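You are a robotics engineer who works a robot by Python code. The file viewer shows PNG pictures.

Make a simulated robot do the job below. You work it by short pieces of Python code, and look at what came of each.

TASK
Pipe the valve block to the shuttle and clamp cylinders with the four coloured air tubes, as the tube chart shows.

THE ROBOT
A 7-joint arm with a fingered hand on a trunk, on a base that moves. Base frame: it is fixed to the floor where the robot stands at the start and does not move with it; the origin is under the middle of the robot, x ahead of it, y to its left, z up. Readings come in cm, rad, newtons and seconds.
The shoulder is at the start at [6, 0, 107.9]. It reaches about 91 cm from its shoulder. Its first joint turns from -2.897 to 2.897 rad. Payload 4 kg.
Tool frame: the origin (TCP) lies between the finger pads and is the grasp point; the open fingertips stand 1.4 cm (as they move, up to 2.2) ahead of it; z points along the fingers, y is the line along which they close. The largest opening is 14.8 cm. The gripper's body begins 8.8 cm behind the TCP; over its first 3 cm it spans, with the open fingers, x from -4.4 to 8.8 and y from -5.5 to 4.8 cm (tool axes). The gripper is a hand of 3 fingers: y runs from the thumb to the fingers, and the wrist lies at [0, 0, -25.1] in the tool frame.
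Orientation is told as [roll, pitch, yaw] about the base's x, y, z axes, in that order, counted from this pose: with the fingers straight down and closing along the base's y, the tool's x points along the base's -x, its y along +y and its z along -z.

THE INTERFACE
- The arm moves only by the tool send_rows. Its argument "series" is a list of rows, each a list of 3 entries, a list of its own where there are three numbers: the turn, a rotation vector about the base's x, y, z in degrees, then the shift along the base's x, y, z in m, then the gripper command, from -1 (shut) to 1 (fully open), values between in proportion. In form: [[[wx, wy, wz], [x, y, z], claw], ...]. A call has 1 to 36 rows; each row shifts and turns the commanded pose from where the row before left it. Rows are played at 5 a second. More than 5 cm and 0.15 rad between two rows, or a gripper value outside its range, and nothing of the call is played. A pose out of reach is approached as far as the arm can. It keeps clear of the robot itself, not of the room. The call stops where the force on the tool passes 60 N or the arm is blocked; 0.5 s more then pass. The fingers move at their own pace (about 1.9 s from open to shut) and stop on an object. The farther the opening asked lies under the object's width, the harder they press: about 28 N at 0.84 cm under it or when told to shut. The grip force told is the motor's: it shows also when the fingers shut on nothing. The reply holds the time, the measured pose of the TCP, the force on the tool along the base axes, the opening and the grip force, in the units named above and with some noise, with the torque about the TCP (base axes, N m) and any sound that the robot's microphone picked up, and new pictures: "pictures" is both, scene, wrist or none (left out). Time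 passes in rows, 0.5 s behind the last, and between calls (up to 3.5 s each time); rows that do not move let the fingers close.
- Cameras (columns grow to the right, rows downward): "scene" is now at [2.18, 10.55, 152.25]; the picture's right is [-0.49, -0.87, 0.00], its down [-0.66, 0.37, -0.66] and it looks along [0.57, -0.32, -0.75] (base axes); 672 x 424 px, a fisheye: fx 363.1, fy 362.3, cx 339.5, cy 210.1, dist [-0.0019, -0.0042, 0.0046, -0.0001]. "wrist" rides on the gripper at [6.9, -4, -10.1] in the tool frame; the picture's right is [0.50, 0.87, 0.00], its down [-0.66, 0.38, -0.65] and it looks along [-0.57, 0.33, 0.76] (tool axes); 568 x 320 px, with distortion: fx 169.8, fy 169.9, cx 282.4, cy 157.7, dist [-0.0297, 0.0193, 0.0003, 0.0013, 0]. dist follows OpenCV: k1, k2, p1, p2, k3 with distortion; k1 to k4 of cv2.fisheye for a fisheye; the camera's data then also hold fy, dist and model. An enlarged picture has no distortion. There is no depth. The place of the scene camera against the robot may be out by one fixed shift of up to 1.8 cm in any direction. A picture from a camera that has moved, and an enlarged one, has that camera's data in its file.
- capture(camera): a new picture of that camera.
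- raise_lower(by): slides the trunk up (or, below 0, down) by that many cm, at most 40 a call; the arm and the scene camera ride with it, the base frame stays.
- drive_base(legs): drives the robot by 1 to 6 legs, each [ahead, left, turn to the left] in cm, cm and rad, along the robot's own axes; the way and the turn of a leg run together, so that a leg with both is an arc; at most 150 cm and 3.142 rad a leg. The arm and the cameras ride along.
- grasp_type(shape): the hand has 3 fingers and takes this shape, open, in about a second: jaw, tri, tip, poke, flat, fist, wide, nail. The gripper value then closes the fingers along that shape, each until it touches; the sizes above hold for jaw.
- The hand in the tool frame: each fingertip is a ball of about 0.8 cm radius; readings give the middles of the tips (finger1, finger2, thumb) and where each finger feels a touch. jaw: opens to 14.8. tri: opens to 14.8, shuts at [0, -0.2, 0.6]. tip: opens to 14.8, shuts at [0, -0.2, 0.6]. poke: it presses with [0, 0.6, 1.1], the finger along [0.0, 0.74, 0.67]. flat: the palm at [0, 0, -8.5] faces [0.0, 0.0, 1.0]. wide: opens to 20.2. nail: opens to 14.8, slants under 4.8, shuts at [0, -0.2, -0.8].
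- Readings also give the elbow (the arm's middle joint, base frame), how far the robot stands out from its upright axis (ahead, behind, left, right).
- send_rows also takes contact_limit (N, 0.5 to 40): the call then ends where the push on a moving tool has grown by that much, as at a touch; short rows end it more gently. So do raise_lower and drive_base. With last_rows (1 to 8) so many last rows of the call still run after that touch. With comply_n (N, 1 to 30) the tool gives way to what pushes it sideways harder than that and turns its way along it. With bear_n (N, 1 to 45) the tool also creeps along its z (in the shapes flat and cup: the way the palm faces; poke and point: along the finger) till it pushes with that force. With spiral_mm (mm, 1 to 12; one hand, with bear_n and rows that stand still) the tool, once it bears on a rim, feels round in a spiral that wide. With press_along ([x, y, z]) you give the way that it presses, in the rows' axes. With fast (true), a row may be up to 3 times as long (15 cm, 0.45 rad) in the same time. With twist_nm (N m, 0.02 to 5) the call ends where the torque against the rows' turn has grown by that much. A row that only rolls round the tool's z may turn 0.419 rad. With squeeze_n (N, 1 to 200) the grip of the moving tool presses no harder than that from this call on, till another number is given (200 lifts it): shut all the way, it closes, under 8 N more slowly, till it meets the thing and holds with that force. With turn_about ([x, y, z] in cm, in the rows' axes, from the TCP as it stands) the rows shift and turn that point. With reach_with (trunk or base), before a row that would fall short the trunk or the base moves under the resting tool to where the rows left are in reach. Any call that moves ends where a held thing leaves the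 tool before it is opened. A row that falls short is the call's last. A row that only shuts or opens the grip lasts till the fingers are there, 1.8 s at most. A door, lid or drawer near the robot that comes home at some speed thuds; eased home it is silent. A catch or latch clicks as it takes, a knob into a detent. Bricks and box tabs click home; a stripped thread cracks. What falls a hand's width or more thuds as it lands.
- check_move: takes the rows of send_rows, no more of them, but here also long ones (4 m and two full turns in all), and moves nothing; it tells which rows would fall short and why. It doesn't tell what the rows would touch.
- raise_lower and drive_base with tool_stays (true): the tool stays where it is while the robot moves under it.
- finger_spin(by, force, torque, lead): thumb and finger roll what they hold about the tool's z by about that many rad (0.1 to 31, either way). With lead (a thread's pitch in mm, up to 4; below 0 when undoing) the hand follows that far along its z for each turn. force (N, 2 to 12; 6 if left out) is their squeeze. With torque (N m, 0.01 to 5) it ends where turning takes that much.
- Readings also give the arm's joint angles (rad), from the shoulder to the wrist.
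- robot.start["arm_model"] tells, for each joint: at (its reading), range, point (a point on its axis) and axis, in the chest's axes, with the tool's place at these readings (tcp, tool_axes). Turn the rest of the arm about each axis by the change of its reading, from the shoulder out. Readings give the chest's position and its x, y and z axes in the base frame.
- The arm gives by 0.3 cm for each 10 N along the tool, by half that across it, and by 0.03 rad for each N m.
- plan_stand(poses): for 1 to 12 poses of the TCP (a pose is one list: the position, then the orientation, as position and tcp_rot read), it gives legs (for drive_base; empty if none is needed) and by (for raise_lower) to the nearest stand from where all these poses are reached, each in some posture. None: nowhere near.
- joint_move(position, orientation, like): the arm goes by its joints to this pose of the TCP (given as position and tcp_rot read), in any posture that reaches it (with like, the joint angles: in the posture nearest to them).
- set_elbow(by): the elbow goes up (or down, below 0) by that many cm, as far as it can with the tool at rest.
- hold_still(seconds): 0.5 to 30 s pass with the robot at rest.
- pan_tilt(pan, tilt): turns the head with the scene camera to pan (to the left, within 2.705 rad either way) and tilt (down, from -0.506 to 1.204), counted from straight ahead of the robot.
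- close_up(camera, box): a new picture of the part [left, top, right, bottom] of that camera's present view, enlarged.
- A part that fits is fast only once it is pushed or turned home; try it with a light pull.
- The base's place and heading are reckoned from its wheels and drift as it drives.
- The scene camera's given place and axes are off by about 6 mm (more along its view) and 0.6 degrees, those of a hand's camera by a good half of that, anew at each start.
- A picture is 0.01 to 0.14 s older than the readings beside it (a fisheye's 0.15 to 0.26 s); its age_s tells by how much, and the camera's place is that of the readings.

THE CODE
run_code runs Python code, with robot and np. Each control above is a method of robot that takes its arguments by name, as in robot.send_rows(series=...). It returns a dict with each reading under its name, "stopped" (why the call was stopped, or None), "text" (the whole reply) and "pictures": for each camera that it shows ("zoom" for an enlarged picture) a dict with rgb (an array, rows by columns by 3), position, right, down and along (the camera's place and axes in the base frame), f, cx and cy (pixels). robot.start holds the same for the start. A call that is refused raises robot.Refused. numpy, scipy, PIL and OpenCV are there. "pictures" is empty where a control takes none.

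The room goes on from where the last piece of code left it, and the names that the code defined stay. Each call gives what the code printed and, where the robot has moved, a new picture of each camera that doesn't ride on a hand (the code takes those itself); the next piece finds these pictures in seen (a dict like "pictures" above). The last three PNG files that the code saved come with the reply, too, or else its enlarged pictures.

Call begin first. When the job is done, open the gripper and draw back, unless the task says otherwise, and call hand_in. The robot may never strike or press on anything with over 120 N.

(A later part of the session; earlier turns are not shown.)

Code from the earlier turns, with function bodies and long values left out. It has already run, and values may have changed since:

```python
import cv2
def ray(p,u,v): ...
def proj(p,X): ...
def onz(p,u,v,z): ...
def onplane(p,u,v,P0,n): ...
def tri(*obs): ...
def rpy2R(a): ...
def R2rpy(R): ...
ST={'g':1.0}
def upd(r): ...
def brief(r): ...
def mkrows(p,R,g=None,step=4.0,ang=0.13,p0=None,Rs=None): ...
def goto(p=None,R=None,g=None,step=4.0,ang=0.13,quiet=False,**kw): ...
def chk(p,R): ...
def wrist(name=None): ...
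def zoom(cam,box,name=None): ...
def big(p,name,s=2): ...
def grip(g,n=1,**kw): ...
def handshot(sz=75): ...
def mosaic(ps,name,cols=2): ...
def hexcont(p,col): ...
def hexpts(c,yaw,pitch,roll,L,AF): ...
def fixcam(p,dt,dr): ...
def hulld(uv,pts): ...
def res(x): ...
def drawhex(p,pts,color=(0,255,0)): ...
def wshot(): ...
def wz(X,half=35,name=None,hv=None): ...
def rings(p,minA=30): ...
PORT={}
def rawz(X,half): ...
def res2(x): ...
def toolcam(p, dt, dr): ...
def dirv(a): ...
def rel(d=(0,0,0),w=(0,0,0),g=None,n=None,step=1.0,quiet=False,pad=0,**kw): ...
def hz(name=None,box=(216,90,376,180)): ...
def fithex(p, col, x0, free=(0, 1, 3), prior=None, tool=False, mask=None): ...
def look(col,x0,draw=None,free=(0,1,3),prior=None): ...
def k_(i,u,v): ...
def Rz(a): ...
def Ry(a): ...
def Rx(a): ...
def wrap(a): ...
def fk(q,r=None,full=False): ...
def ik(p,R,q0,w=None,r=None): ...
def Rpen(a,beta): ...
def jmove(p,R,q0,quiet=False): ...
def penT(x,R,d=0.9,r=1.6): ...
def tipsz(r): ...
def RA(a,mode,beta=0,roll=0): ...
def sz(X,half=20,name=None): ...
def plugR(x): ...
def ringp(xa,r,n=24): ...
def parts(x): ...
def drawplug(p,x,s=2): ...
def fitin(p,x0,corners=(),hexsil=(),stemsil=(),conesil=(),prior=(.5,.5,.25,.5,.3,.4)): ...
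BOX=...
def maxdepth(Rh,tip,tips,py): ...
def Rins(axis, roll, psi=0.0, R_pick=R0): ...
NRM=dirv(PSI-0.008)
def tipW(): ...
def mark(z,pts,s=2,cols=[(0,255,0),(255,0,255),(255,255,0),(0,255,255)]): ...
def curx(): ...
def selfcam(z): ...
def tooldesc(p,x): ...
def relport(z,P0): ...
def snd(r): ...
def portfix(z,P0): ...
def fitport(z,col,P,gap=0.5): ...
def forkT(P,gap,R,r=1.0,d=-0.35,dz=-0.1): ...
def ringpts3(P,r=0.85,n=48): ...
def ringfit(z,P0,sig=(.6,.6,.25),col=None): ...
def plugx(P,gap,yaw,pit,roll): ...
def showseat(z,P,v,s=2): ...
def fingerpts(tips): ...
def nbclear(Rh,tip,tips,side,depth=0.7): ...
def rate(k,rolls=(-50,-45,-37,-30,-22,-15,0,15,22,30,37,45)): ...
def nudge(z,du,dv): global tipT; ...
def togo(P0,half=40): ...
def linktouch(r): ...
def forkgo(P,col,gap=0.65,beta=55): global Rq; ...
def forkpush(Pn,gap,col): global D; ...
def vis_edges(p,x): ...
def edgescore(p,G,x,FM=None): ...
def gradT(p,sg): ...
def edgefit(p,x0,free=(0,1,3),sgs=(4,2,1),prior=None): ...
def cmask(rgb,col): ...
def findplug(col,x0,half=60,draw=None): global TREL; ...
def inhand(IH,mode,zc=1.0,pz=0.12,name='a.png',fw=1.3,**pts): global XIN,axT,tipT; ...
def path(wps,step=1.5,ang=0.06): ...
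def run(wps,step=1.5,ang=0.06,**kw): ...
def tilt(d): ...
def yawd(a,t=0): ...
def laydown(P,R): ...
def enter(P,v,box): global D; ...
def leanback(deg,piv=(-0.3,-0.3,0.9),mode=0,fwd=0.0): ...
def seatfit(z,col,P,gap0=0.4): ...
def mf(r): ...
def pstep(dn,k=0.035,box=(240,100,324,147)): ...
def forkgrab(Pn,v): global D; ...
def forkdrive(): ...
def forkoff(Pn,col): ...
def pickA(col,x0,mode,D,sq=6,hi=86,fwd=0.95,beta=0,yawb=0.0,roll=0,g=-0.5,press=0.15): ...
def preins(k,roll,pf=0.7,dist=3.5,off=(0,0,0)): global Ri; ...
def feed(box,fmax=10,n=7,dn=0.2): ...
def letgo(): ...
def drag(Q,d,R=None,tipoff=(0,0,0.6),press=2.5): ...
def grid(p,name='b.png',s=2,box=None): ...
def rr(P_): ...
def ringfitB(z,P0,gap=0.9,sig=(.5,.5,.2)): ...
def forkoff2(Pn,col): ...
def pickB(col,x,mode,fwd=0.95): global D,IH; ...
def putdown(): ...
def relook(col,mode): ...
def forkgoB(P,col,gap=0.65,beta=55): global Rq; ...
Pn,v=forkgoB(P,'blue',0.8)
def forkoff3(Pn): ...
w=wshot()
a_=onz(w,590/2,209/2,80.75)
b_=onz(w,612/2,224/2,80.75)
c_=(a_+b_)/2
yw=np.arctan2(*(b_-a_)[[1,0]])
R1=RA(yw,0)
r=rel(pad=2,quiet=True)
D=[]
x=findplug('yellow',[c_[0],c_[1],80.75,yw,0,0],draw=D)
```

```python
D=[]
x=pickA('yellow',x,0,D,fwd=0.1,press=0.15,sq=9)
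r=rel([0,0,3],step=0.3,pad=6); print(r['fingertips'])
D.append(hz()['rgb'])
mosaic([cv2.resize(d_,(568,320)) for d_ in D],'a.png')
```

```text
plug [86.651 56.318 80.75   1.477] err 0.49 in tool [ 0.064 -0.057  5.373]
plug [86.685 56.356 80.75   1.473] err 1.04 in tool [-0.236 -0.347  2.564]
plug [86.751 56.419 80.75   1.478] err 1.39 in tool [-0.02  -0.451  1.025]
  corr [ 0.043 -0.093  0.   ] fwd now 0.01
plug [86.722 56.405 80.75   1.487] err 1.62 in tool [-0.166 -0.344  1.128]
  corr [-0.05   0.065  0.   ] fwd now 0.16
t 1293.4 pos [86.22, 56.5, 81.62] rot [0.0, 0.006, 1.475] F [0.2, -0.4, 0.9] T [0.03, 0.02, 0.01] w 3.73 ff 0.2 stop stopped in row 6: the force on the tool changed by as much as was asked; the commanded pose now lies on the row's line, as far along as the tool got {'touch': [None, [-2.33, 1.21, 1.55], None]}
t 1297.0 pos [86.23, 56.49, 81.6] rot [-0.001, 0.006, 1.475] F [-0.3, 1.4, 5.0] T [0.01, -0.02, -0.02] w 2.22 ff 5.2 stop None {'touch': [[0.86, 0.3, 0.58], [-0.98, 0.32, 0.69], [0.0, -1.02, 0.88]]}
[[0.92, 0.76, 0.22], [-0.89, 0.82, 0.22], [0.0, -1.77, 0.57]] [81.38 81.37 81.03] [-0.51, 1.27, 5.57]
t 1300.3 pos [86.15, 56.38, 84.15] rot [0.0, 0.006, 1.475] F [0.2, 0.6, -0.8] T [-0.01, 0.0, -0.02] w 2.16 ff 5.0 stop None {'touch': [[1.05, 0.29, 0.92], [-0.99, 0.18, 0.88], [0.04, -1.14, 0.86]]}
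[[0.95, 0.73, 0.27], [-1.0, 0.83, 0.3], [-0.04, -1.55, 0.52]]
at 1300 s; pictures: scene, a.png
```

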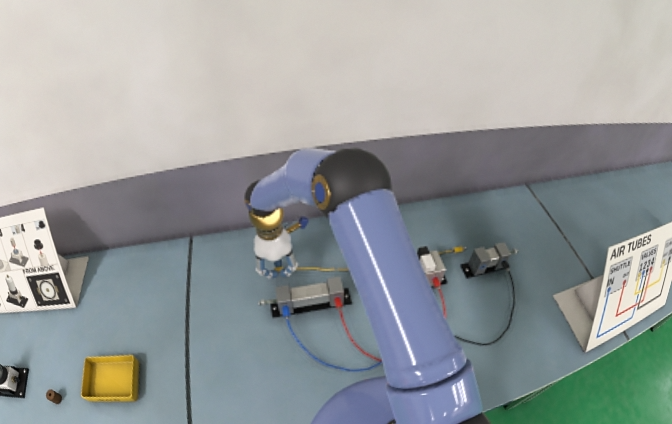

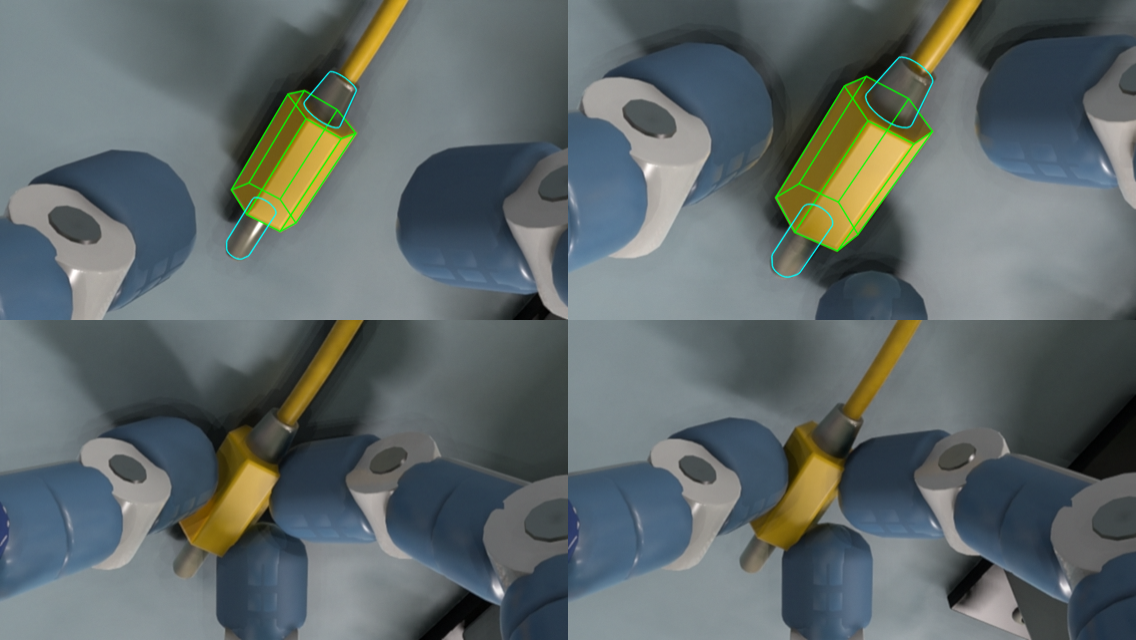

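```python
d=np.radians
Rb=RA(-0.06,0)
wps=[((88,51,96),Ry(d(-3))@RA(1.0,0)),((88.5,36,112),Ry(d(-20))@RA(0.3,0)),((88,19,126),Ry(d(-40))@Rb),((87,11,137),Ry(d(-55))@Rb),((86,9,146),Ry(d(-60))@Rb)]
print(robot.check_move(series=path(wps,step=6,ang=0.3))['text'])
r=run(wps[:2],step=1.2,ang=0.05); print(r['fingertips'],r['touch'])
big(wshot(),'b.png')
```

```text
every row is in reach
fingertips at the last pose, as now bent (base frame): [[85.9, 9.8, 145.1], [86.9, 9.7, 146.8], [86.5, 7.4, 145.8]]
t 1306.8 pos [88.7, 35.99, 112.0] rot [-0.105, -0.333, 0.315] F [-0.5, -0.2, -0.7] T [-0.01, 0.02, -0.01] w 2.16 ff 4.9 stop None {'touch': [[1.02, 0.26, 1.0], [-0.98, 0.21, 0.85], [-0.03, -1.14, 0.83]]}
[0.232, 0.384, 0.162, 1.571, -0.026, 0.843, -1.969] [48.83, 38.54, 144.21]
[[0.95, 0.73, 0.27], [-1.0, 0.83, 0.3], [-0.04, -1.55, 0.52]] [[1.02, 0.26, 1.0], [-0.98, 0.21, 0.85], [-0.03, -1.14, 0.83]]
at 1307 s; pictures: scene, b.png
```

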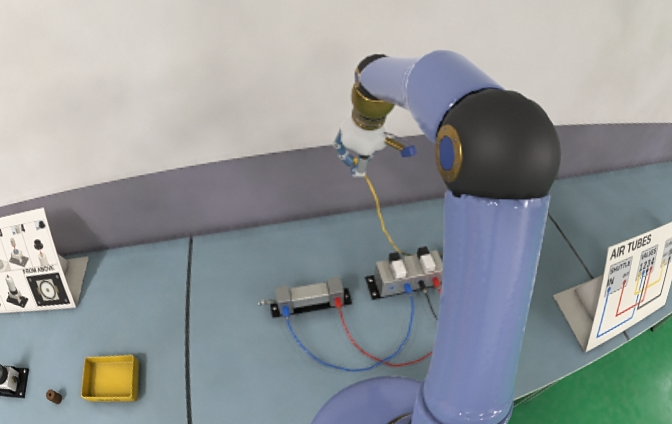

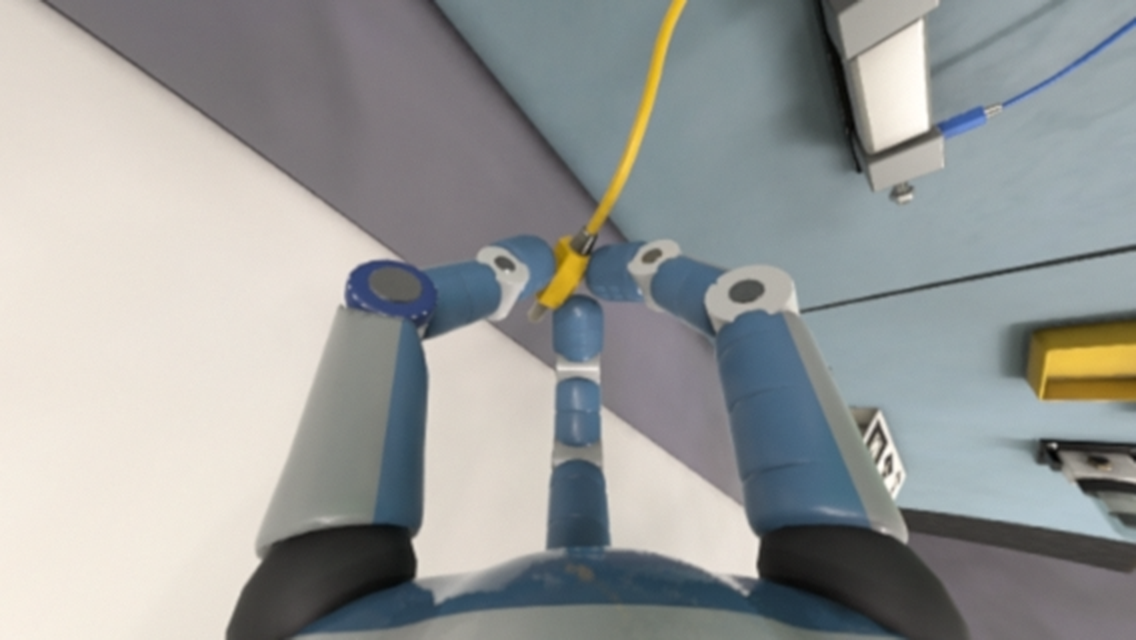

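```python
r=run(wps[2:],step=1.0,ang=0.04)
r=upd(robot.hold_still(seconds=1.5))
print(r['fingertips'],r['touch'],r['mean force'])
big(wshot(),'b.png')
```

```text
t 1317.2 pos [86.03, 8.86, 146.17] rot [0.101, -1.044, -0.121] F [-0.5, 0.3, 0.7] T [0.02, -0.04, 0.01] w 2.16 ff 4.7 stop None {'touch': [[1.0, 0.28, 1.01], [-1.0, 0.36, 0.94], [0.05, -1.01, 0.68]]}
[0.876, 0.396, 0.147, 0.82, 0.663, 1.155, -2.313] [43.93, 29.71, 144.13]
[[0.95, 0.73, 0.27], [-1.0, 0.83, 0.3], [-0.04, -1.55, 0.52]] [[0.97, 0.33, 1.06], [-1.0, 0.27, 1.06], [0.07, -0.98, 0.69]] [0.02, 0.02, -0.45]
at 1319 s; pictures: scene, b.png
```

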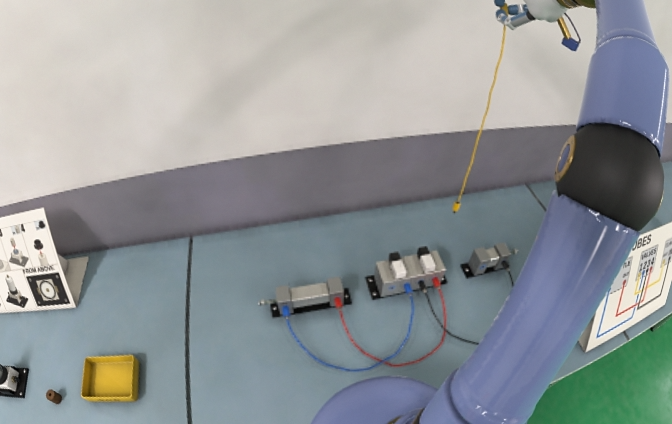

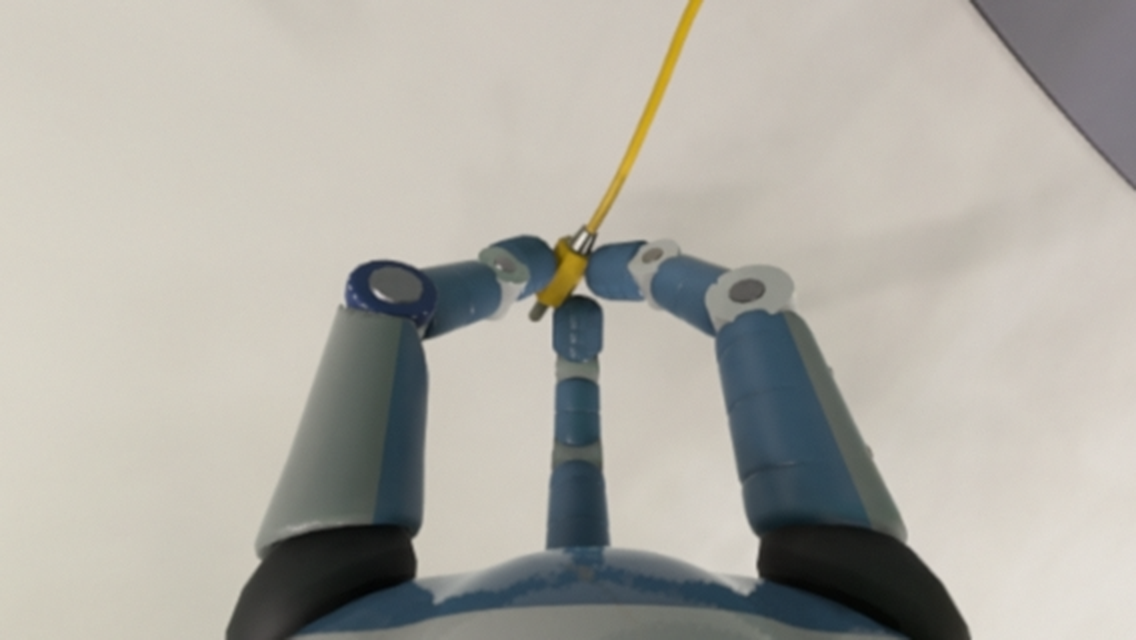

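```python
r=upd(robot.drive_base(legs=[[-18.0,0,0.0]])); print(r['robot x, y, heading'],r['position'],r['stopped'])
r=upd(robot.drive_base(legs=[[0,-17.0,0.0]],tool_stays=True)); print(r['robot x, y, heading'],r['position'],r['stopped'])
Rh=Ry(d(-55))@Rb
r=run([((62,9,140),Rh)],step=0.6,ang=0.04)
r=upd(robot.hold_still(seconds=5)); print(r['fingertips'],r['touch'])
```

```text
[8.56, 42.52, -0.016] [67.49, 9.38, 146.11] None
[8.5, 25.35, -0.02] [67.54, 9.01, 146.01] None
t 1329.1 pos [61.92, 9.34, 139.99] rot [0.091, -0.957, -0.107] F [-0.6, 0.5, -0.5] T [-0.05, 0.0, 0.0] w 2.16 ff 4.4 stop None {'touch': [[1.03, 0.34, 1.11], [-0.94, 0.34, 0.98], [-0.03, -0.95, 0.69]]}
[0.696, -0.129, 0.157, 1.618, 0.63, 0.867, -2.278] [14.39, 26.25, 148.05]
[[0.95, 0.73, 0.27], [-1.0, 0.83, 0.3], [-0.04, -1.55, 0.52]] [[1.03, 0.31, 1.09], [-1.03, 0.3, 1.01], [0.04, -1.0, 0.66]]
at 1334 s; pictures: scene
```

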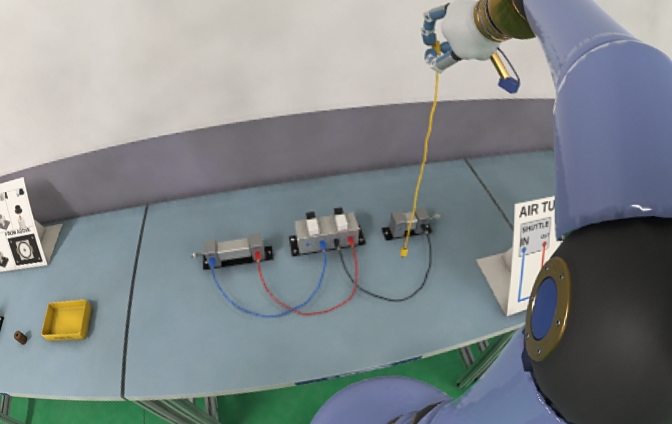

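```python
z=sz(np.array([61.5,9.3,88]),25,'a.png')
w=wshot()
for zz in (86,87,88,89,90): print(zz,proj(z,np.array([61.5,9.3,zz])))
s=robot.capture(camera='scene')['pictures']['scene']
for uv in [(430,262),(420,288),(395,300),(365,292),(345,268),(356,285),(340,306),(310,314),(280,305),(262,278),(322,280),(300,308),(265,317),(235,306),(218,284)]: print(uv,onz(s,*uv,80.4))
```

```text
86 [[327.801 368.141]]
87 [[330.949 351.288]]
88 [[334.148 334.165]]
89 [[337.398 316.767]]
90 [[340.701 299.086]]
(430, 262) [60.634 -1.138 80.4  ]
(420, 288) [53.72   4.903 80.4  ]
(395, 300) [52.318 12.426 80.4  ]
(365, 292) [56.751 18.915 80.4  ]
(345, 268) [65.337 21.694 80.4  ]
(356, 285) [59.41  20.478 80.4  ]
(340, 306) [54.551 26.09  80.4  ]
(310, 314) [54.276 33.734 80.4  ]
(280, 305) [58.596 40.418 80.4  ]
(262, 278) [67.81  43.653 80.4  ]
(322, 280) [63.248 28.484 80.4  ]
(300, 308) [56.542 35.742 80.4  ]
(265, 317) [56.095 44.659 80.4  ]
(235, 306) [60.912 51.743 80.4  ]
(218, 284) [68.658 55.669 80.4  ]
at 1334 s; pictures: a.png
```

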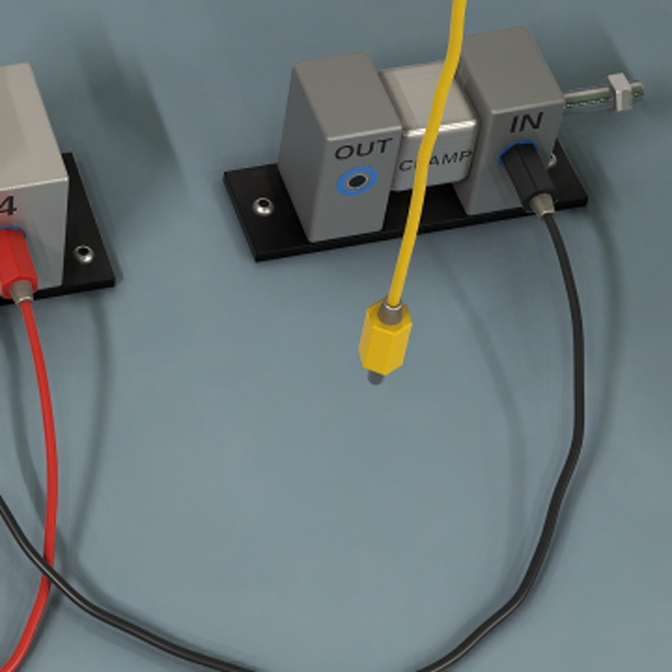

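```python
r=run([((66,9.5,136.5),Ry(d(-50))@Rb)],step=0.3,ang=0.03)
r=upd(robot.hold_still(seconds=3))
r=run([((65.5,9.5,134.3),Ry(d(-48))@Rb),((60,9.5,130.3),Ry(d(-44))@Rb)],step=0.35,ang=0.03)
r=upd(robot.hold_still(seconds=1))
z=sz(np.array([62,9,82]),25,'a.png')
```

```text
t 1338.5 pos [66.17, 9.46, 136.59] rot [0.073, -0.875, -0.094] F [0.0, -0.8, -0.8] T [0.0, 0.01, -0.01] w 2.16 ff 4.9 stop None {'touch': [[1.01, 0.34, 1.13], [-1.0, 0.31, 1.12], [-0.03, -1.0, 0.7]]}
[0.653, 0.005, 0.218, 1.536, 0.475, 0.836, -2.147] [17.84, 23.5, 147.87]
t 1347.6 pos [59.84, 9.33, 130.41] rot [0.056, -0.761, -0.081] F [-0.6, 1.0, -0.2] T [0.02, -0.02, 0.01] w 2.18 ff 5.0 stop None {'touch': [[1.06, 0.38, 1.13], [-1.0, 0.35, 0.98], [-0.09, -0.99, 0.63]]}
[0.67, -0.117, 0.159, 1.791, 0.51, 0.841, -2.258] [14.71, 25.96, 148.18]
at 1350 s; pictures: scene, a.png
```

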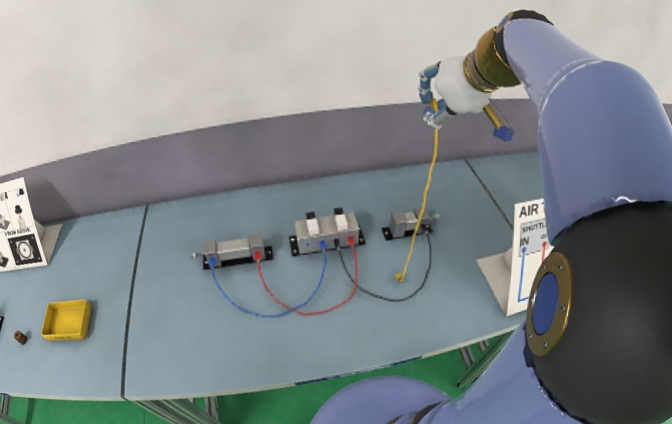

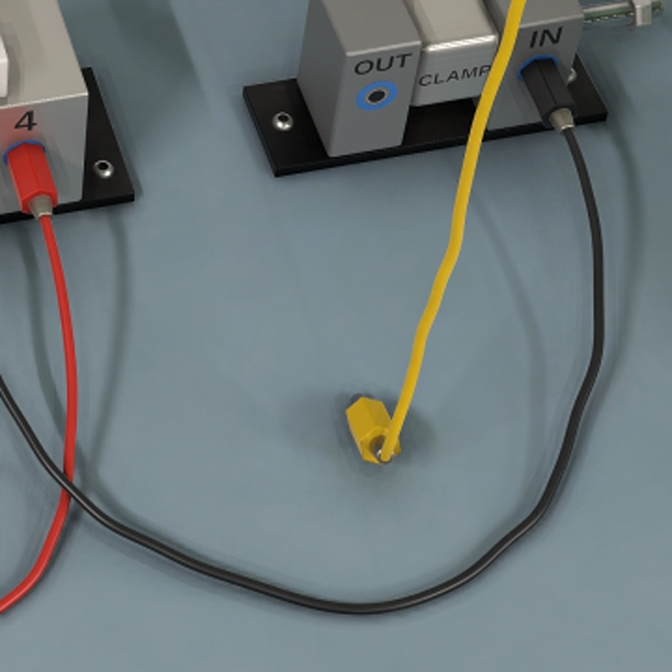

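```python
wp2=[((49,11,123),Ry(d(-32))@Rb),((45,21,112),Ry(d(-20))@Rb),((47,31,102),Ry(d(-8))@Rb),((54,35.5,93.5),Rb),((62.5,35,86.5),Rb)]
print(robot.check_move(series=path(wp2,6,0.3))['text'])
r=run(wp2,step=1.0,ang=0.04)
print(r['fingertips'],r['touch'])
big(wshot(),'b.png')
IH=hz(None,(232,115,328,180)); grid(IH,'a.png')
```

```text
every row is in reach
fingertips at the last pose, as now bent (base frame): [[61.6, 35.9, 86.2], [63.6, 35.8, 86.2], [62.5, 33.5, 86.0]]
t 1365.5 pos [62.38, 35.21, 86.52] rot [-0.002, 0.003, -0.056] F [0.3, 0.1, 0.3] T [0.02, 0.0, 0.0] w 2.18 ff 4.9 stop None {'touch': [[1.06, 0.33, 1.17], [-0.97, 0.28, 0.97], [-0.01, -0.97, 0.71]]}
[0.208, 0.906, 0.606, 1.693, -0.698, 0.775, -0.798] [42.67, 20.75, 132.81]
[[0.95, 0.73, 0.27], [-1.0, 0.83, 0.3], [0.02, -1.57, 0.37]] [[1.06, 0.33, 1.17], [-0.97, 0.28, 0.97], [-0.01, -0.97, 0.71]]
at 1366 s; pictures: scene, b.png, a.png
```

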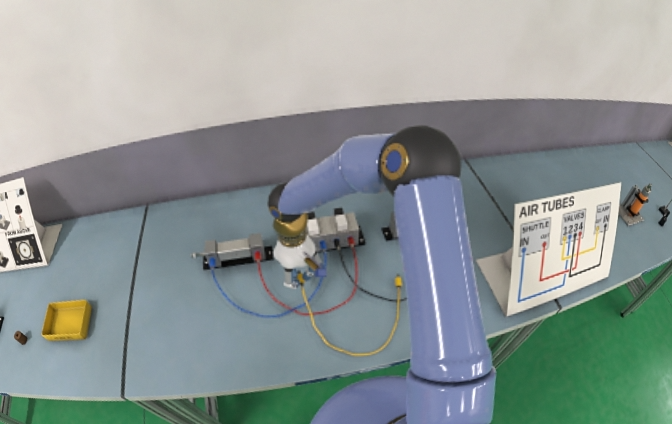

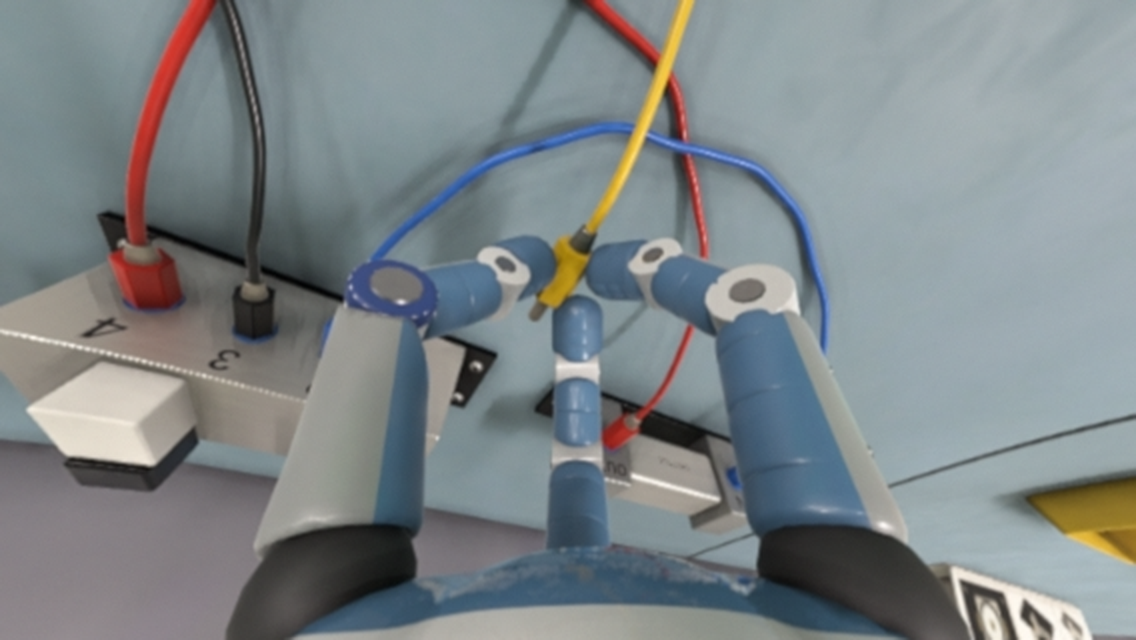

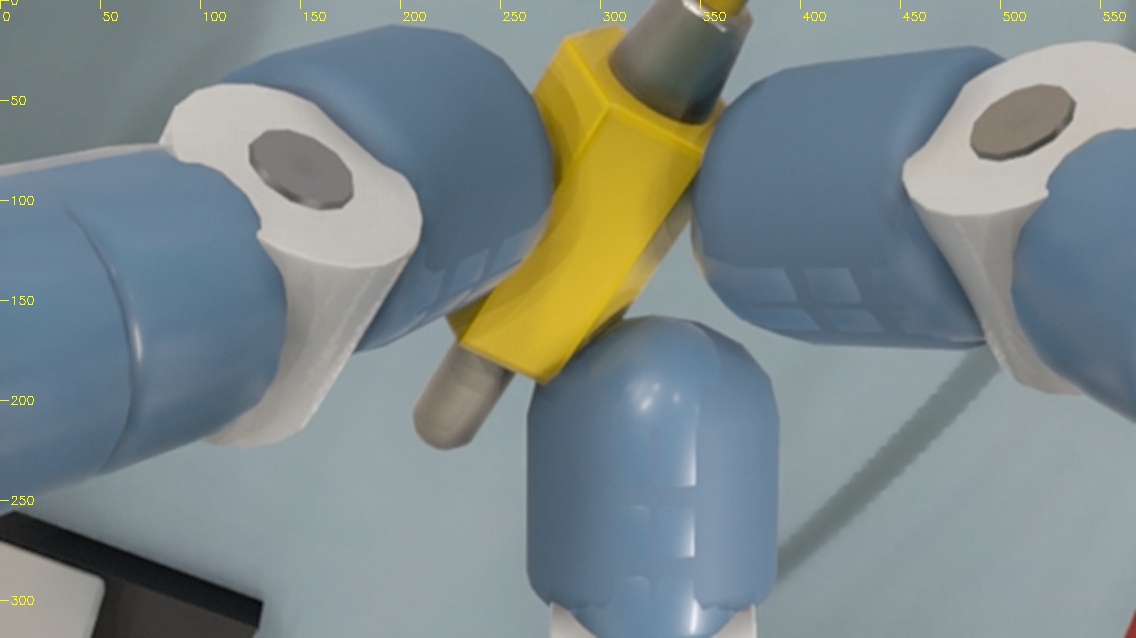

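```python
xi=inhand(IH,0,fw=0.1,pz=.12,zc=1.1,corners=[(271,191),(229,171),(303,53),(352,77),(283,19),(308,13)],hexsil=[(224,160),(270,42)],stemsil=[(256,187),(237,217),(222,225),(208,212),(212,195),(226,174)],conesil=[(322,14),(375,15),(362,48)])
ro=(-50,-45,-37,-30,-22,-15,-8,0,8,15)
rate('V1',ro); rate('COUT',ro)
tf=[[1.35,0.74,0.57],[-0.97,0.29,0.41],[0.01,-1.07,0.45]]; tp=np.array([-0.817,3.441,0.923]); ax=np.array([-0.31,0.947,-0.04])
for k in('V1','COUT'): print('mode1',k,np.round([maxdepth(Rins(ax,r_),tp,tf,PORT[k][1]) for r_ in ro],2))
print('nb-1',np.round([nbclear(Rins(ax,r_),tp,tf,-1) for r_ in ro],2))
tf0=[[1.0,0.55,0.4],[-1.0,0.75,0.45],[0,-1.35,0.5]]; tp=np.array([-3.4,-1.0,0.9]); ax=np.array([-0.98,-0.2,-0.05])
for k in('V1','COUT'): print('mode0',k,np.round([maxdepth(Rins(ax,r_),tp,tf0,PORT[k][1]) for r_ in ro],2))
print('nb-1',np.round([nbclear(Rins(ax,r_),tp,tf0,-1) for r_ in ro],2))
```

```text
cost 12.7
centre [-0.086 -0.423  1.053] axis [-0.998 -0.002 -0.056] tip [-2.682 -0.428  0.907]
mirrored [-2.682 -0.428  0.907] [-0.998 -0.002 -0.056]
(-50, -45, -37, -30, -22, -15, -8, 0, 8, 15)
V1 [-0.43 -0.43 -0.48 -0.55 -0.64 -0.79 -1.09 -1.15 -0.96 -0.81]
nb -1 [ 2.22  2.11  1.92  1.76  1.58  1.37  1.12  0.78  0.38 -0.01]
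nb 1 [-1.35 -1.27 -0.99 -0.64 -0.21  0.16  0.51  0.86  1.14  1.34]
(-50, -45, -37, -30, -22, -15, -8, 0, 8, 15)
COUT [ 0.25  0.26  0.26  0.22  0.1  -0.1  -0.38 -0.65 -0.87 -0.81]
nb -1 [ 2.22  2.11  1.92  1.76  1.58  1.37  1.12  0.78  0.38 -0.01]
nb 1 [-1.35 -1.27 -0.99 -0.64 -0.21  0.16  0.51  0.86  1.14  1.34]
mode1 V1 [ 0.88  0.89  0.49  0.35  0.24 -0.01 -0.15  0.21  0.25 -0.19]
mode1 COUT [ 0.88  0.89  0.88  0.85  0.81  0.79  0.84  1.01  1.02 -0.19]
nb-1 [2.18 2.07 1.89 1.73 1.55 1.36 1.11 0.78 0.38 0.  ]
mode0 V1 [0.75 0.76 0.74 0.67 0.58 0.5  0.35 0.16 0.25 0.4 ]
mode0 COUT [1.32 1.34 1.34 1.32 1.25 1.14 0.94 0.65 0.45 0.4 ]
nb-1 [ 2.15  2.05  1.89  1.75  1.57  1.36  1.1   0.75  0.34 -0.05]
at 1366 s; pictures: a.png
```

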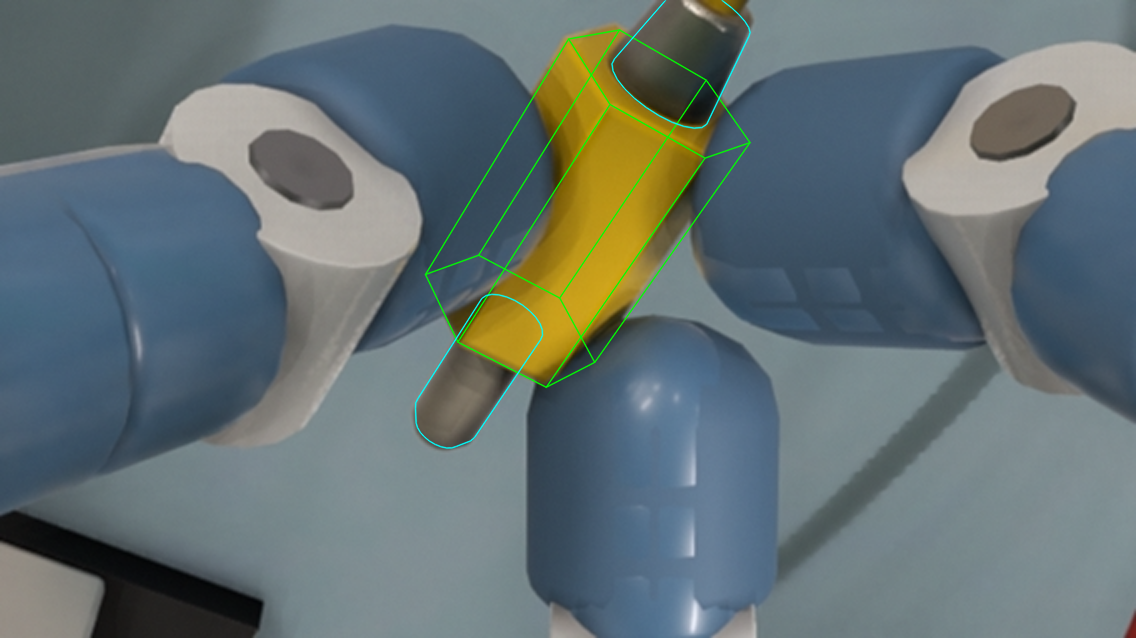

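```python
laydown([63,35.3],RA(0.1,0))
goto([63,35.3,87],RA(0.1,1),g=-0.5,quiet=True); rel(pad=2,quiet=True)
D=[]; x=findplug('yellow',[63.1,34.9,80.75,0.1,0,0],draw=D); mosaic(D,'a.png',1); big(wshot(),'b.png')
```

```text
t 1370.2 pos [63.05, 35.26, 81.75] rot [0.004, -0.007, 0.092] F [-0.3, 0.1, 1.6] T [-0.02, 0.0, 0.01] w 2.16 ff 4.8 stop stopped in row 16: the force on the tool changed by as much as was asked; the commanded pose now lies on the row's line, as far along as the tool got {'touch': [[1.1, 0.23, 1.02], [-1.03, 0.32, 0.98], [-0.05, -1.06, 0.72]]}
plug [63.443 34.672 80.75   0.088] err 0.67 in tool [-0.783 -0.047  6.172]
at 1376 s; pictures: scene, a.png, b.png
```

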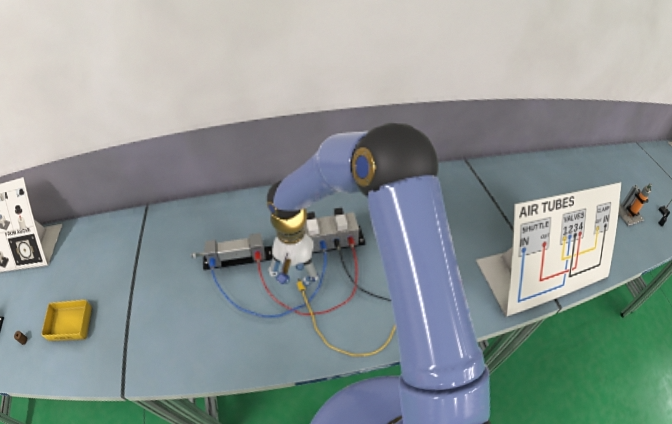

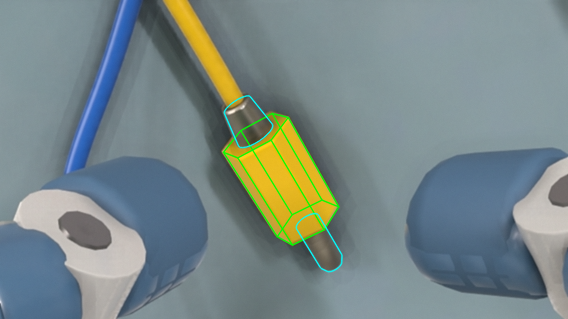

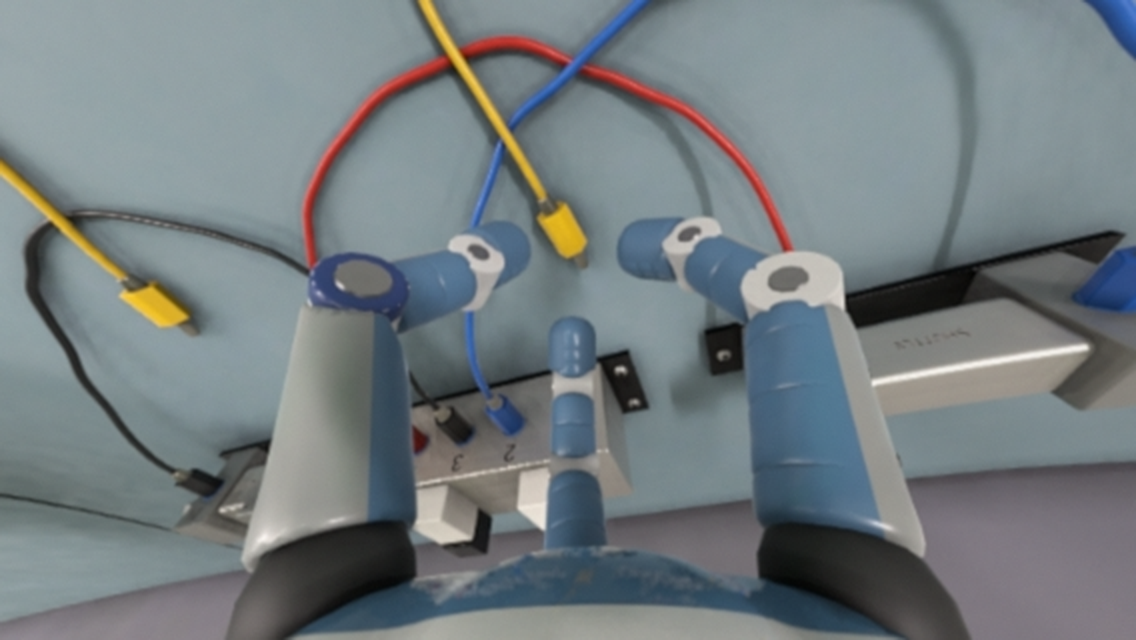

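```python
w=wshot()
for uv,zz in [((520,115),80.8),((500,150),80.8),((488,185),81),((476,225),81.5)]: print(onz(w,uv[0]/2,uv[1]/2,zz),onz(w,uv[0]/2,uv[1]/2,80.3))
R_=RA(x[3],1); T=x[:3]-dirv(x[3])*0.65-R_@np.array([.866,.5,0])*0.4
print([T+R_@np.array(t)*[1,1,0] for t in ST['r']['fingertips']])
```

```text
[57.869 35.172 80.8  ] [57.923 35.084 80.3  ]
[58.72  33.693 80.8  ] [58.8  33.56 80.3 ]
[59.79  32.439 81.   ] [59.951 32.195 80.3  ]
[61.112 31.023 81.5  ] [61.498 30.482 80.3  ]
[array([62.61 , 36.883, 80.75 ]), array([65.335, 33.103, 80.75 ]), array([60.696, 32.768, 80.75 ])]
at 1376 s; pictures: none, as the robot has not moved
```

```python
def pickB(col,x,mode,fwd=0.95,g=-0.5):
    global D,IH
    D=[]
    x=pickA(col,x,mode,D,fwd=fwd,press=0.05,g=g)
    for i in range(3):
        r=rel([0,0,0.1],pad=5,quiet=True); print(r['position'],r['mean force'],r['fingertips'])
        if r['mean force'][2]<0.6: break
    D.append(hz()['rgb'])
    r=rel([0,0,3],step=0.3,pad=8); print(r['fingertips'])
    IH=hz(None,(238,115,334,180) if mode else (232,115,328,180)); grid(IH)
    mosaic([cv2.resize(d_,(568,320)) for d_ in D],'a.png')
    return x
x=pickB('yellow',x,1,0.75,g=-0.57)
```

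```text
plug [63.385 34.758 80.75   0.085] err 0.67 in tool [ 0.166 -0.048  5.373]
plug [63.321 34.766 80.75   0.089] err 1.23 in tool [0.076 0.653 2.47 ]
plug [63.369 34.729 80.75   0.078] err 1.15 in tool [-0.058  0.922  1.13 ]
  corr [0.078 0.018 0.   ] fwd now 0.83
plug [63.362 34.736 80.75   0.078] err 1.21 in tool [-0.056  0.915  1.13 ]
  corr [0.071 0.016 0.   ] fwd now 0.82
t 1383.0 pos [62.61, 34.34, 81.64] rot [0.0, 0.0, -0.968] F [0.2, 0.4, 0.6] T [0.01, 0.01, 0.0] w 3.2 ff 0.0 stop stopped in row 6: the force on the tool changed by as much as was asked; the commanded pose now lies on the row's line, as far along as the tool got {'touch': [[1.93, 1.18, 1.53], None, None]}
t 1387.2 pos [62.63, 34.29, 81.5] rot [0.0, 0.0, -0.968] F [0.0, 0.4, 3.5] T [0.0, 0.02, 0.01] w 1.79 ff 5.5 stop None {'touch': [[0.87, 0.58, 0.85], [-0.75, 0.69, 0.66], [0.49, -1.08, 0.75]]}
[[1.41, 0.73, 0.46], [-1.21, 0.47, 0.39], [0.01, -1.35, 0.53]] [81.04 81.11 80.97] [0.17, -0.08, 4.07]
[62.57, 34.3, 81.51] [0.73, -0.59, 3.67] [[1.41, 0.73, 0.46], [-1.32, 0.49, 0.33], [0.03, -1.34, 0.44]]
[62.62, 34.4, 81.64] [0.71, -0.29, 1.66] [[1.45, 0.78, 0.62], [-1.17, 0.45, 0.45], [0.0, -1.27, 0.34]]
[62.51, 34.44, 81.74] [0.3, -0.18, 1.6] [[1.45, 0.78, 0.62], [-1.22, 0.36, 0.43], [0.03, -1.22, 0.35]]
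t 1393.8 pos [62.53, 34.2, 84.21] rot [0.0, 0.0, -0.968] F [0.7, 1.0, 0.1] T [0.0, 0.0, 0.02] w 1.29 ff 3.6 stop stopped in row 10: the held thing left the tool; the commanded pose is now the measured one {'touch': [[0.58, 0.61, 0.92], [-0.68, 0.75, 1.12], None]}
[[1.11, 0.57, 0.48], [-1.19, 0.55, 0.46], [-0.01, -1.11, 0.46]]
at 1394 s; pictures: scene, b.png, a.png
```

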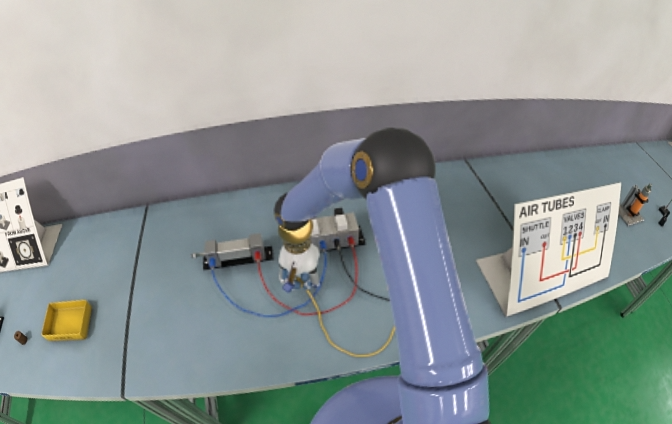

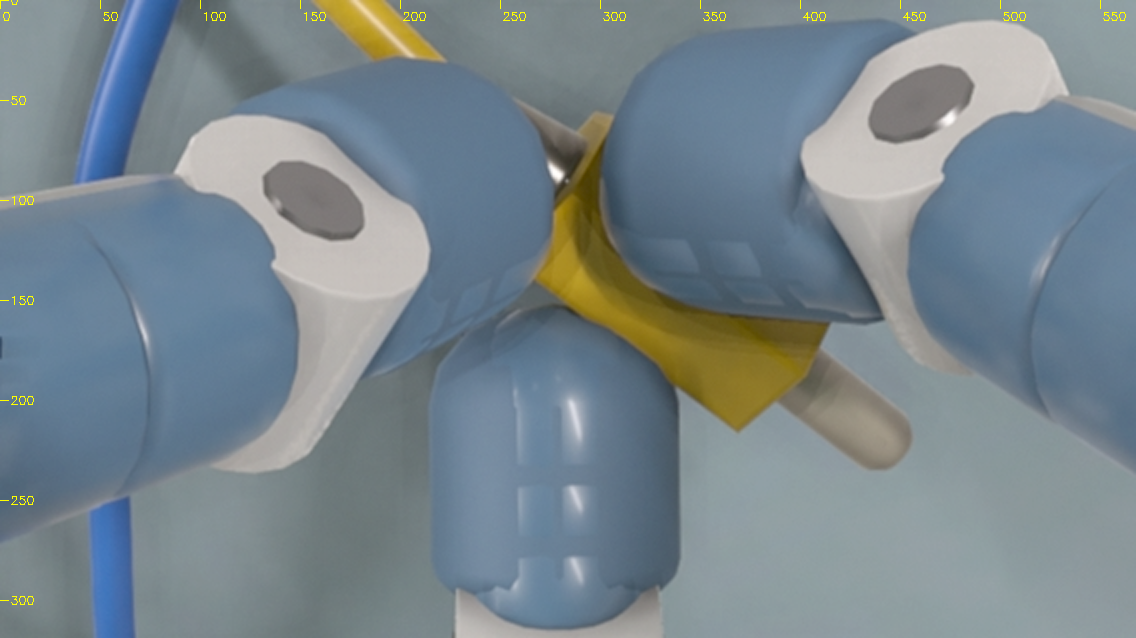

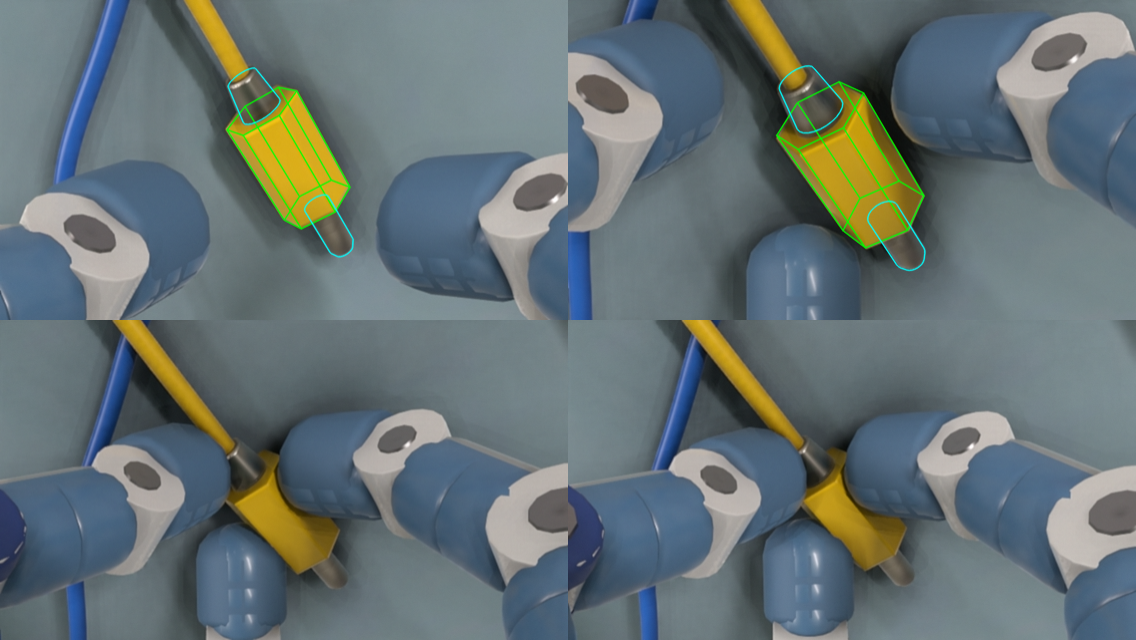

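```python
def pickB(col,x,mode,fwd=0.95,g=-0.5,beta=3,roll=2,press=0.05):
    global D,IH
    D=[]
    x=pickA(col,x,mode,D,fwd=fwd,press=press,g=g,beta=beta,roll=roll if mode else -roll)
    for i in range(3):
        r=rel([0,0,0.1],pad=5,quiet=True); print(r['position'],r['mean force'],r['fingertips'])
        if r['mean force'][2]<0.6: break
    D.append(hz()['rgb'])
    r=rel([0,0,3],step=0.3,pad=8); print(r['fingertips'])
    IH=hz(None,(238,115,334,180) if mode else (232,115,328,180)); grid(IH)
    mosaic([cv2.resize(d_,(568,320)) for d_ in D],'a.png')
    return x
goto([63.3,35.6,83.0],Rz(-0.3)@ST['R'],step=0.5,ang=0.06,quiet=True)
x0=relook('yellow',1); putdown()
D=[]; x=findplug('yellow',x0,draw=D)
x=pickB('yellow',x,1,0.8,g=-0.52)
```

```text
t 1394.7 pos [62.68, 34.51, 83.9] rot [-0.004, 0.002, -1.038] F [-0.6, -0.8, -0.4] T [-0.02, 0.04, -0.02] w 1.21 ff 3.9 stop stopped in row 3: the held thing left the tool; the commanded pose is now the measured one {'touch': [[0.55, 0.65, 1.1], [-0.64, 0.72, 1.18], None]}
t 1395.6 pos [62.68, 34.47, 83.78] rot [-0.004, 0.002, -1.038] F [-0.2, -0.3, 0.3] T [-0.02, -0.02, 0.02] w 1.32 ff 4.4 stop stopped in row 3: the held thing left the tool; the commanded pose is now the measured one {'touch': [[0.64, 0.55, 1.1], [-0.66, 0.63, 1.13], [0.02, -0.61, 0.96]]}
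plug [63.455 35.646 80.75   0.15 ] err 0.68 in tool [0.626 1.188 8.047]
plug [63.44  35.657 80.75   0.146] err 0.84 in tool [ 0.184 -0.204  5.358]
plug [63.254 35.821 80.75   0.15 ] err 1.41 in tool [0.227 0.58  2.564]
plug [63.356 35.78  80.75   0.141] err 1.47 in tool [-0.1    0.872  1.237]
  corr [ 0.037 -0.013  0.   ] fwd now 0.86
t 1405.4 pos [62.47, 35.28, 81.66] rot [0.063, 0.006, -0.896] F [0.0, -0.9, 1.2] T [-0.01, 0.04, 0.01] w 3.46 ff 0.0 stop stopped in row 5: the force on the tool changed by as much as was asked; the commanded pose now lies on the row's line, as far along as the tool got {'touch': [None, None, [-0.2, -2.74, 1.5]]}
t 1409.9 pos [62.42, 35.3, 81.71] rot [0.063, 0.006, -0.896] F [-0.5, 0.2, 3.0] T [0.08, -0.01, 0.0] w 1.27 ff 5.0 stop None {'touch': [[1.0, 0.62, 0.83], [-0.52, 0.7, 0.77], [0.51, -0.86, 0.8]]}
[[1.3, 0.8, 0.66], [-1.11, 0.39, 0.4], [-0.04, -1.21, 0.5]] [81.11 81.33 81.13] [-1.24, 0.72, 3.54]
[62.42, 35.3, 81.75] [-0.4, 0.19, 1.87] [[1.3, 0.8, 0.66], [-1.11, 0.39, 0.4], [-0.04, -1.21, 0.5]]
[62.62, 35.45, 81.76] [-0.3, 0.17, 1.17] [[1.3, 0.8, 0.66], [-1.11, 0.39, 0.4], [-0.04, -1.21, 0.5]]
[62.53, 35.21, 81.75] [-0.24, 0.06, 0.23] [[1.33, 0.65, 0.56], [-1.11, 0.39, 0.4], [-0.01, -0.99, 0.44]]
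t 1417.5 pos [62.51, 35.21, 84.72] rot [0.063, 0.006, -0.896] F [0.7, -0.4, -1.6] T [0.01, 0.01, -0.02] w 1.18 ff 6.1 stop None {'touch': [[0.87, 0.6, 0.92], [-0.67, 0.65, 1.08], [0.15, -0.64, 0.74]]}
[[1.29, 0.6, 0.58], [-1.11, 0.39, 0.4], [-0.01, -0.99, 0.44]]
at 1418 s; pictures: scene, b.png, a.png
```

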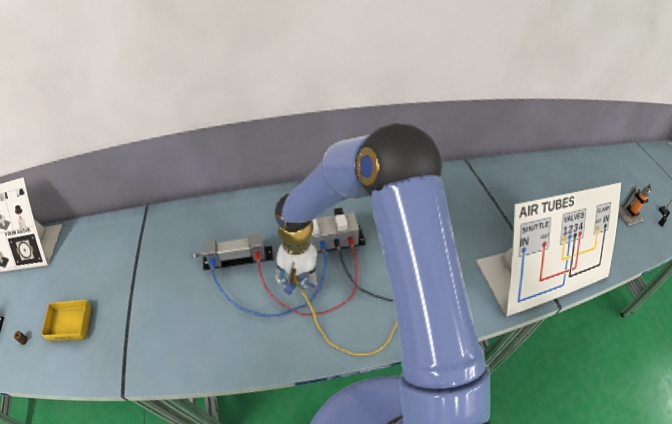

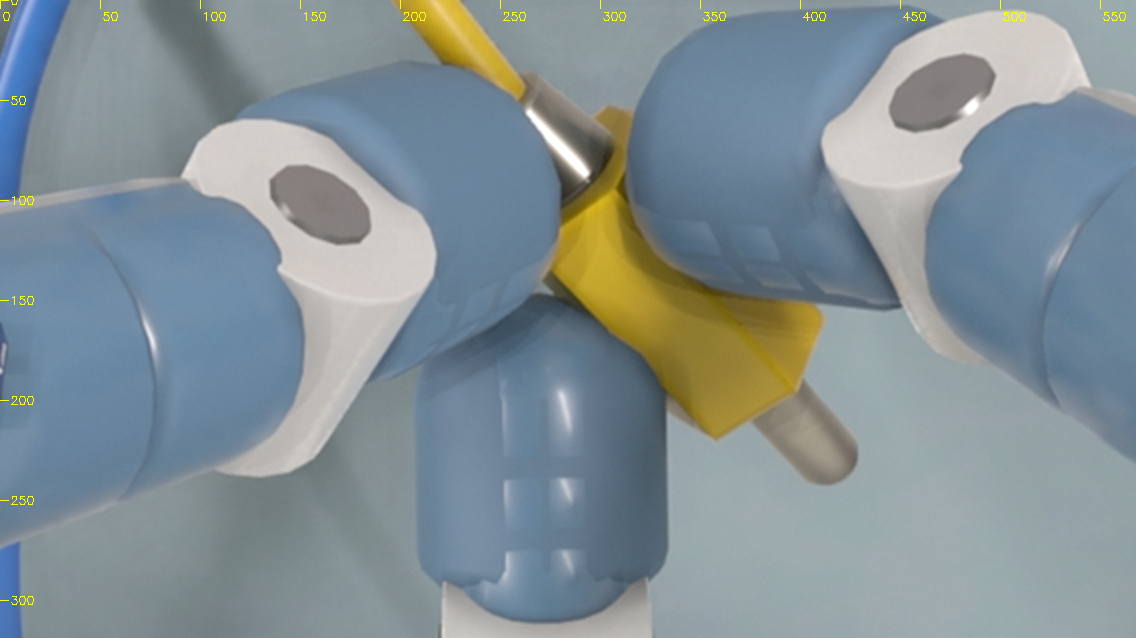

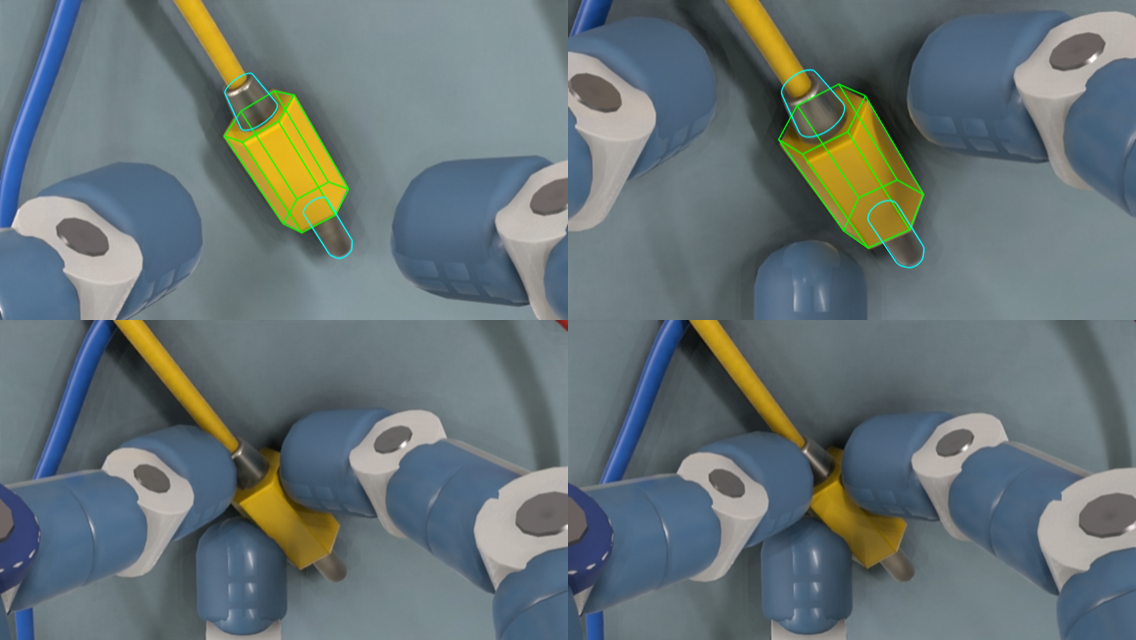

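```python
xi=inhand(IH,1,fw=1.05,pz=.12,zc=1.15,corners=[(358.5,220),(398.5,196),(411.5,159),(304,52.5),(309,94)],hexsil=[(380,208),(406,176),(342,208)],stemsil=[(378,214),(392,229),(404,240),(403,191),(417,207),(428,221),(428,233),(415,243)],conesil=[(268,37),(285,48),(303,64)])
rate('V1',(-58,-54,-50,-47,-44,-40,-37,-30))
```

```text
cost 9.5
centre [-0.05   0.909  1.05 ] axis [-0.35   0.934 -0.076] tip [-0.96   3.337  0.853]
mirrored [-3.37  -0.836  0.853] [-0.984 -0.163 -0.076]
(-58, -54, -50, -47, -44, -40, -37, -30)
V1 [ 0.44  0.45  0.46  0.47  0.47  0.23 -0.05 -0.35]
nb -1 [2.37 2.28 2.19 2.12 2.05 1.95 1.88 1.72]
nb 1 [-0.93 -1.2  -1.46 -1.66 -1.79 -1.56 -1.38 -1.04]
at 1418 s; pictures: a.png
```

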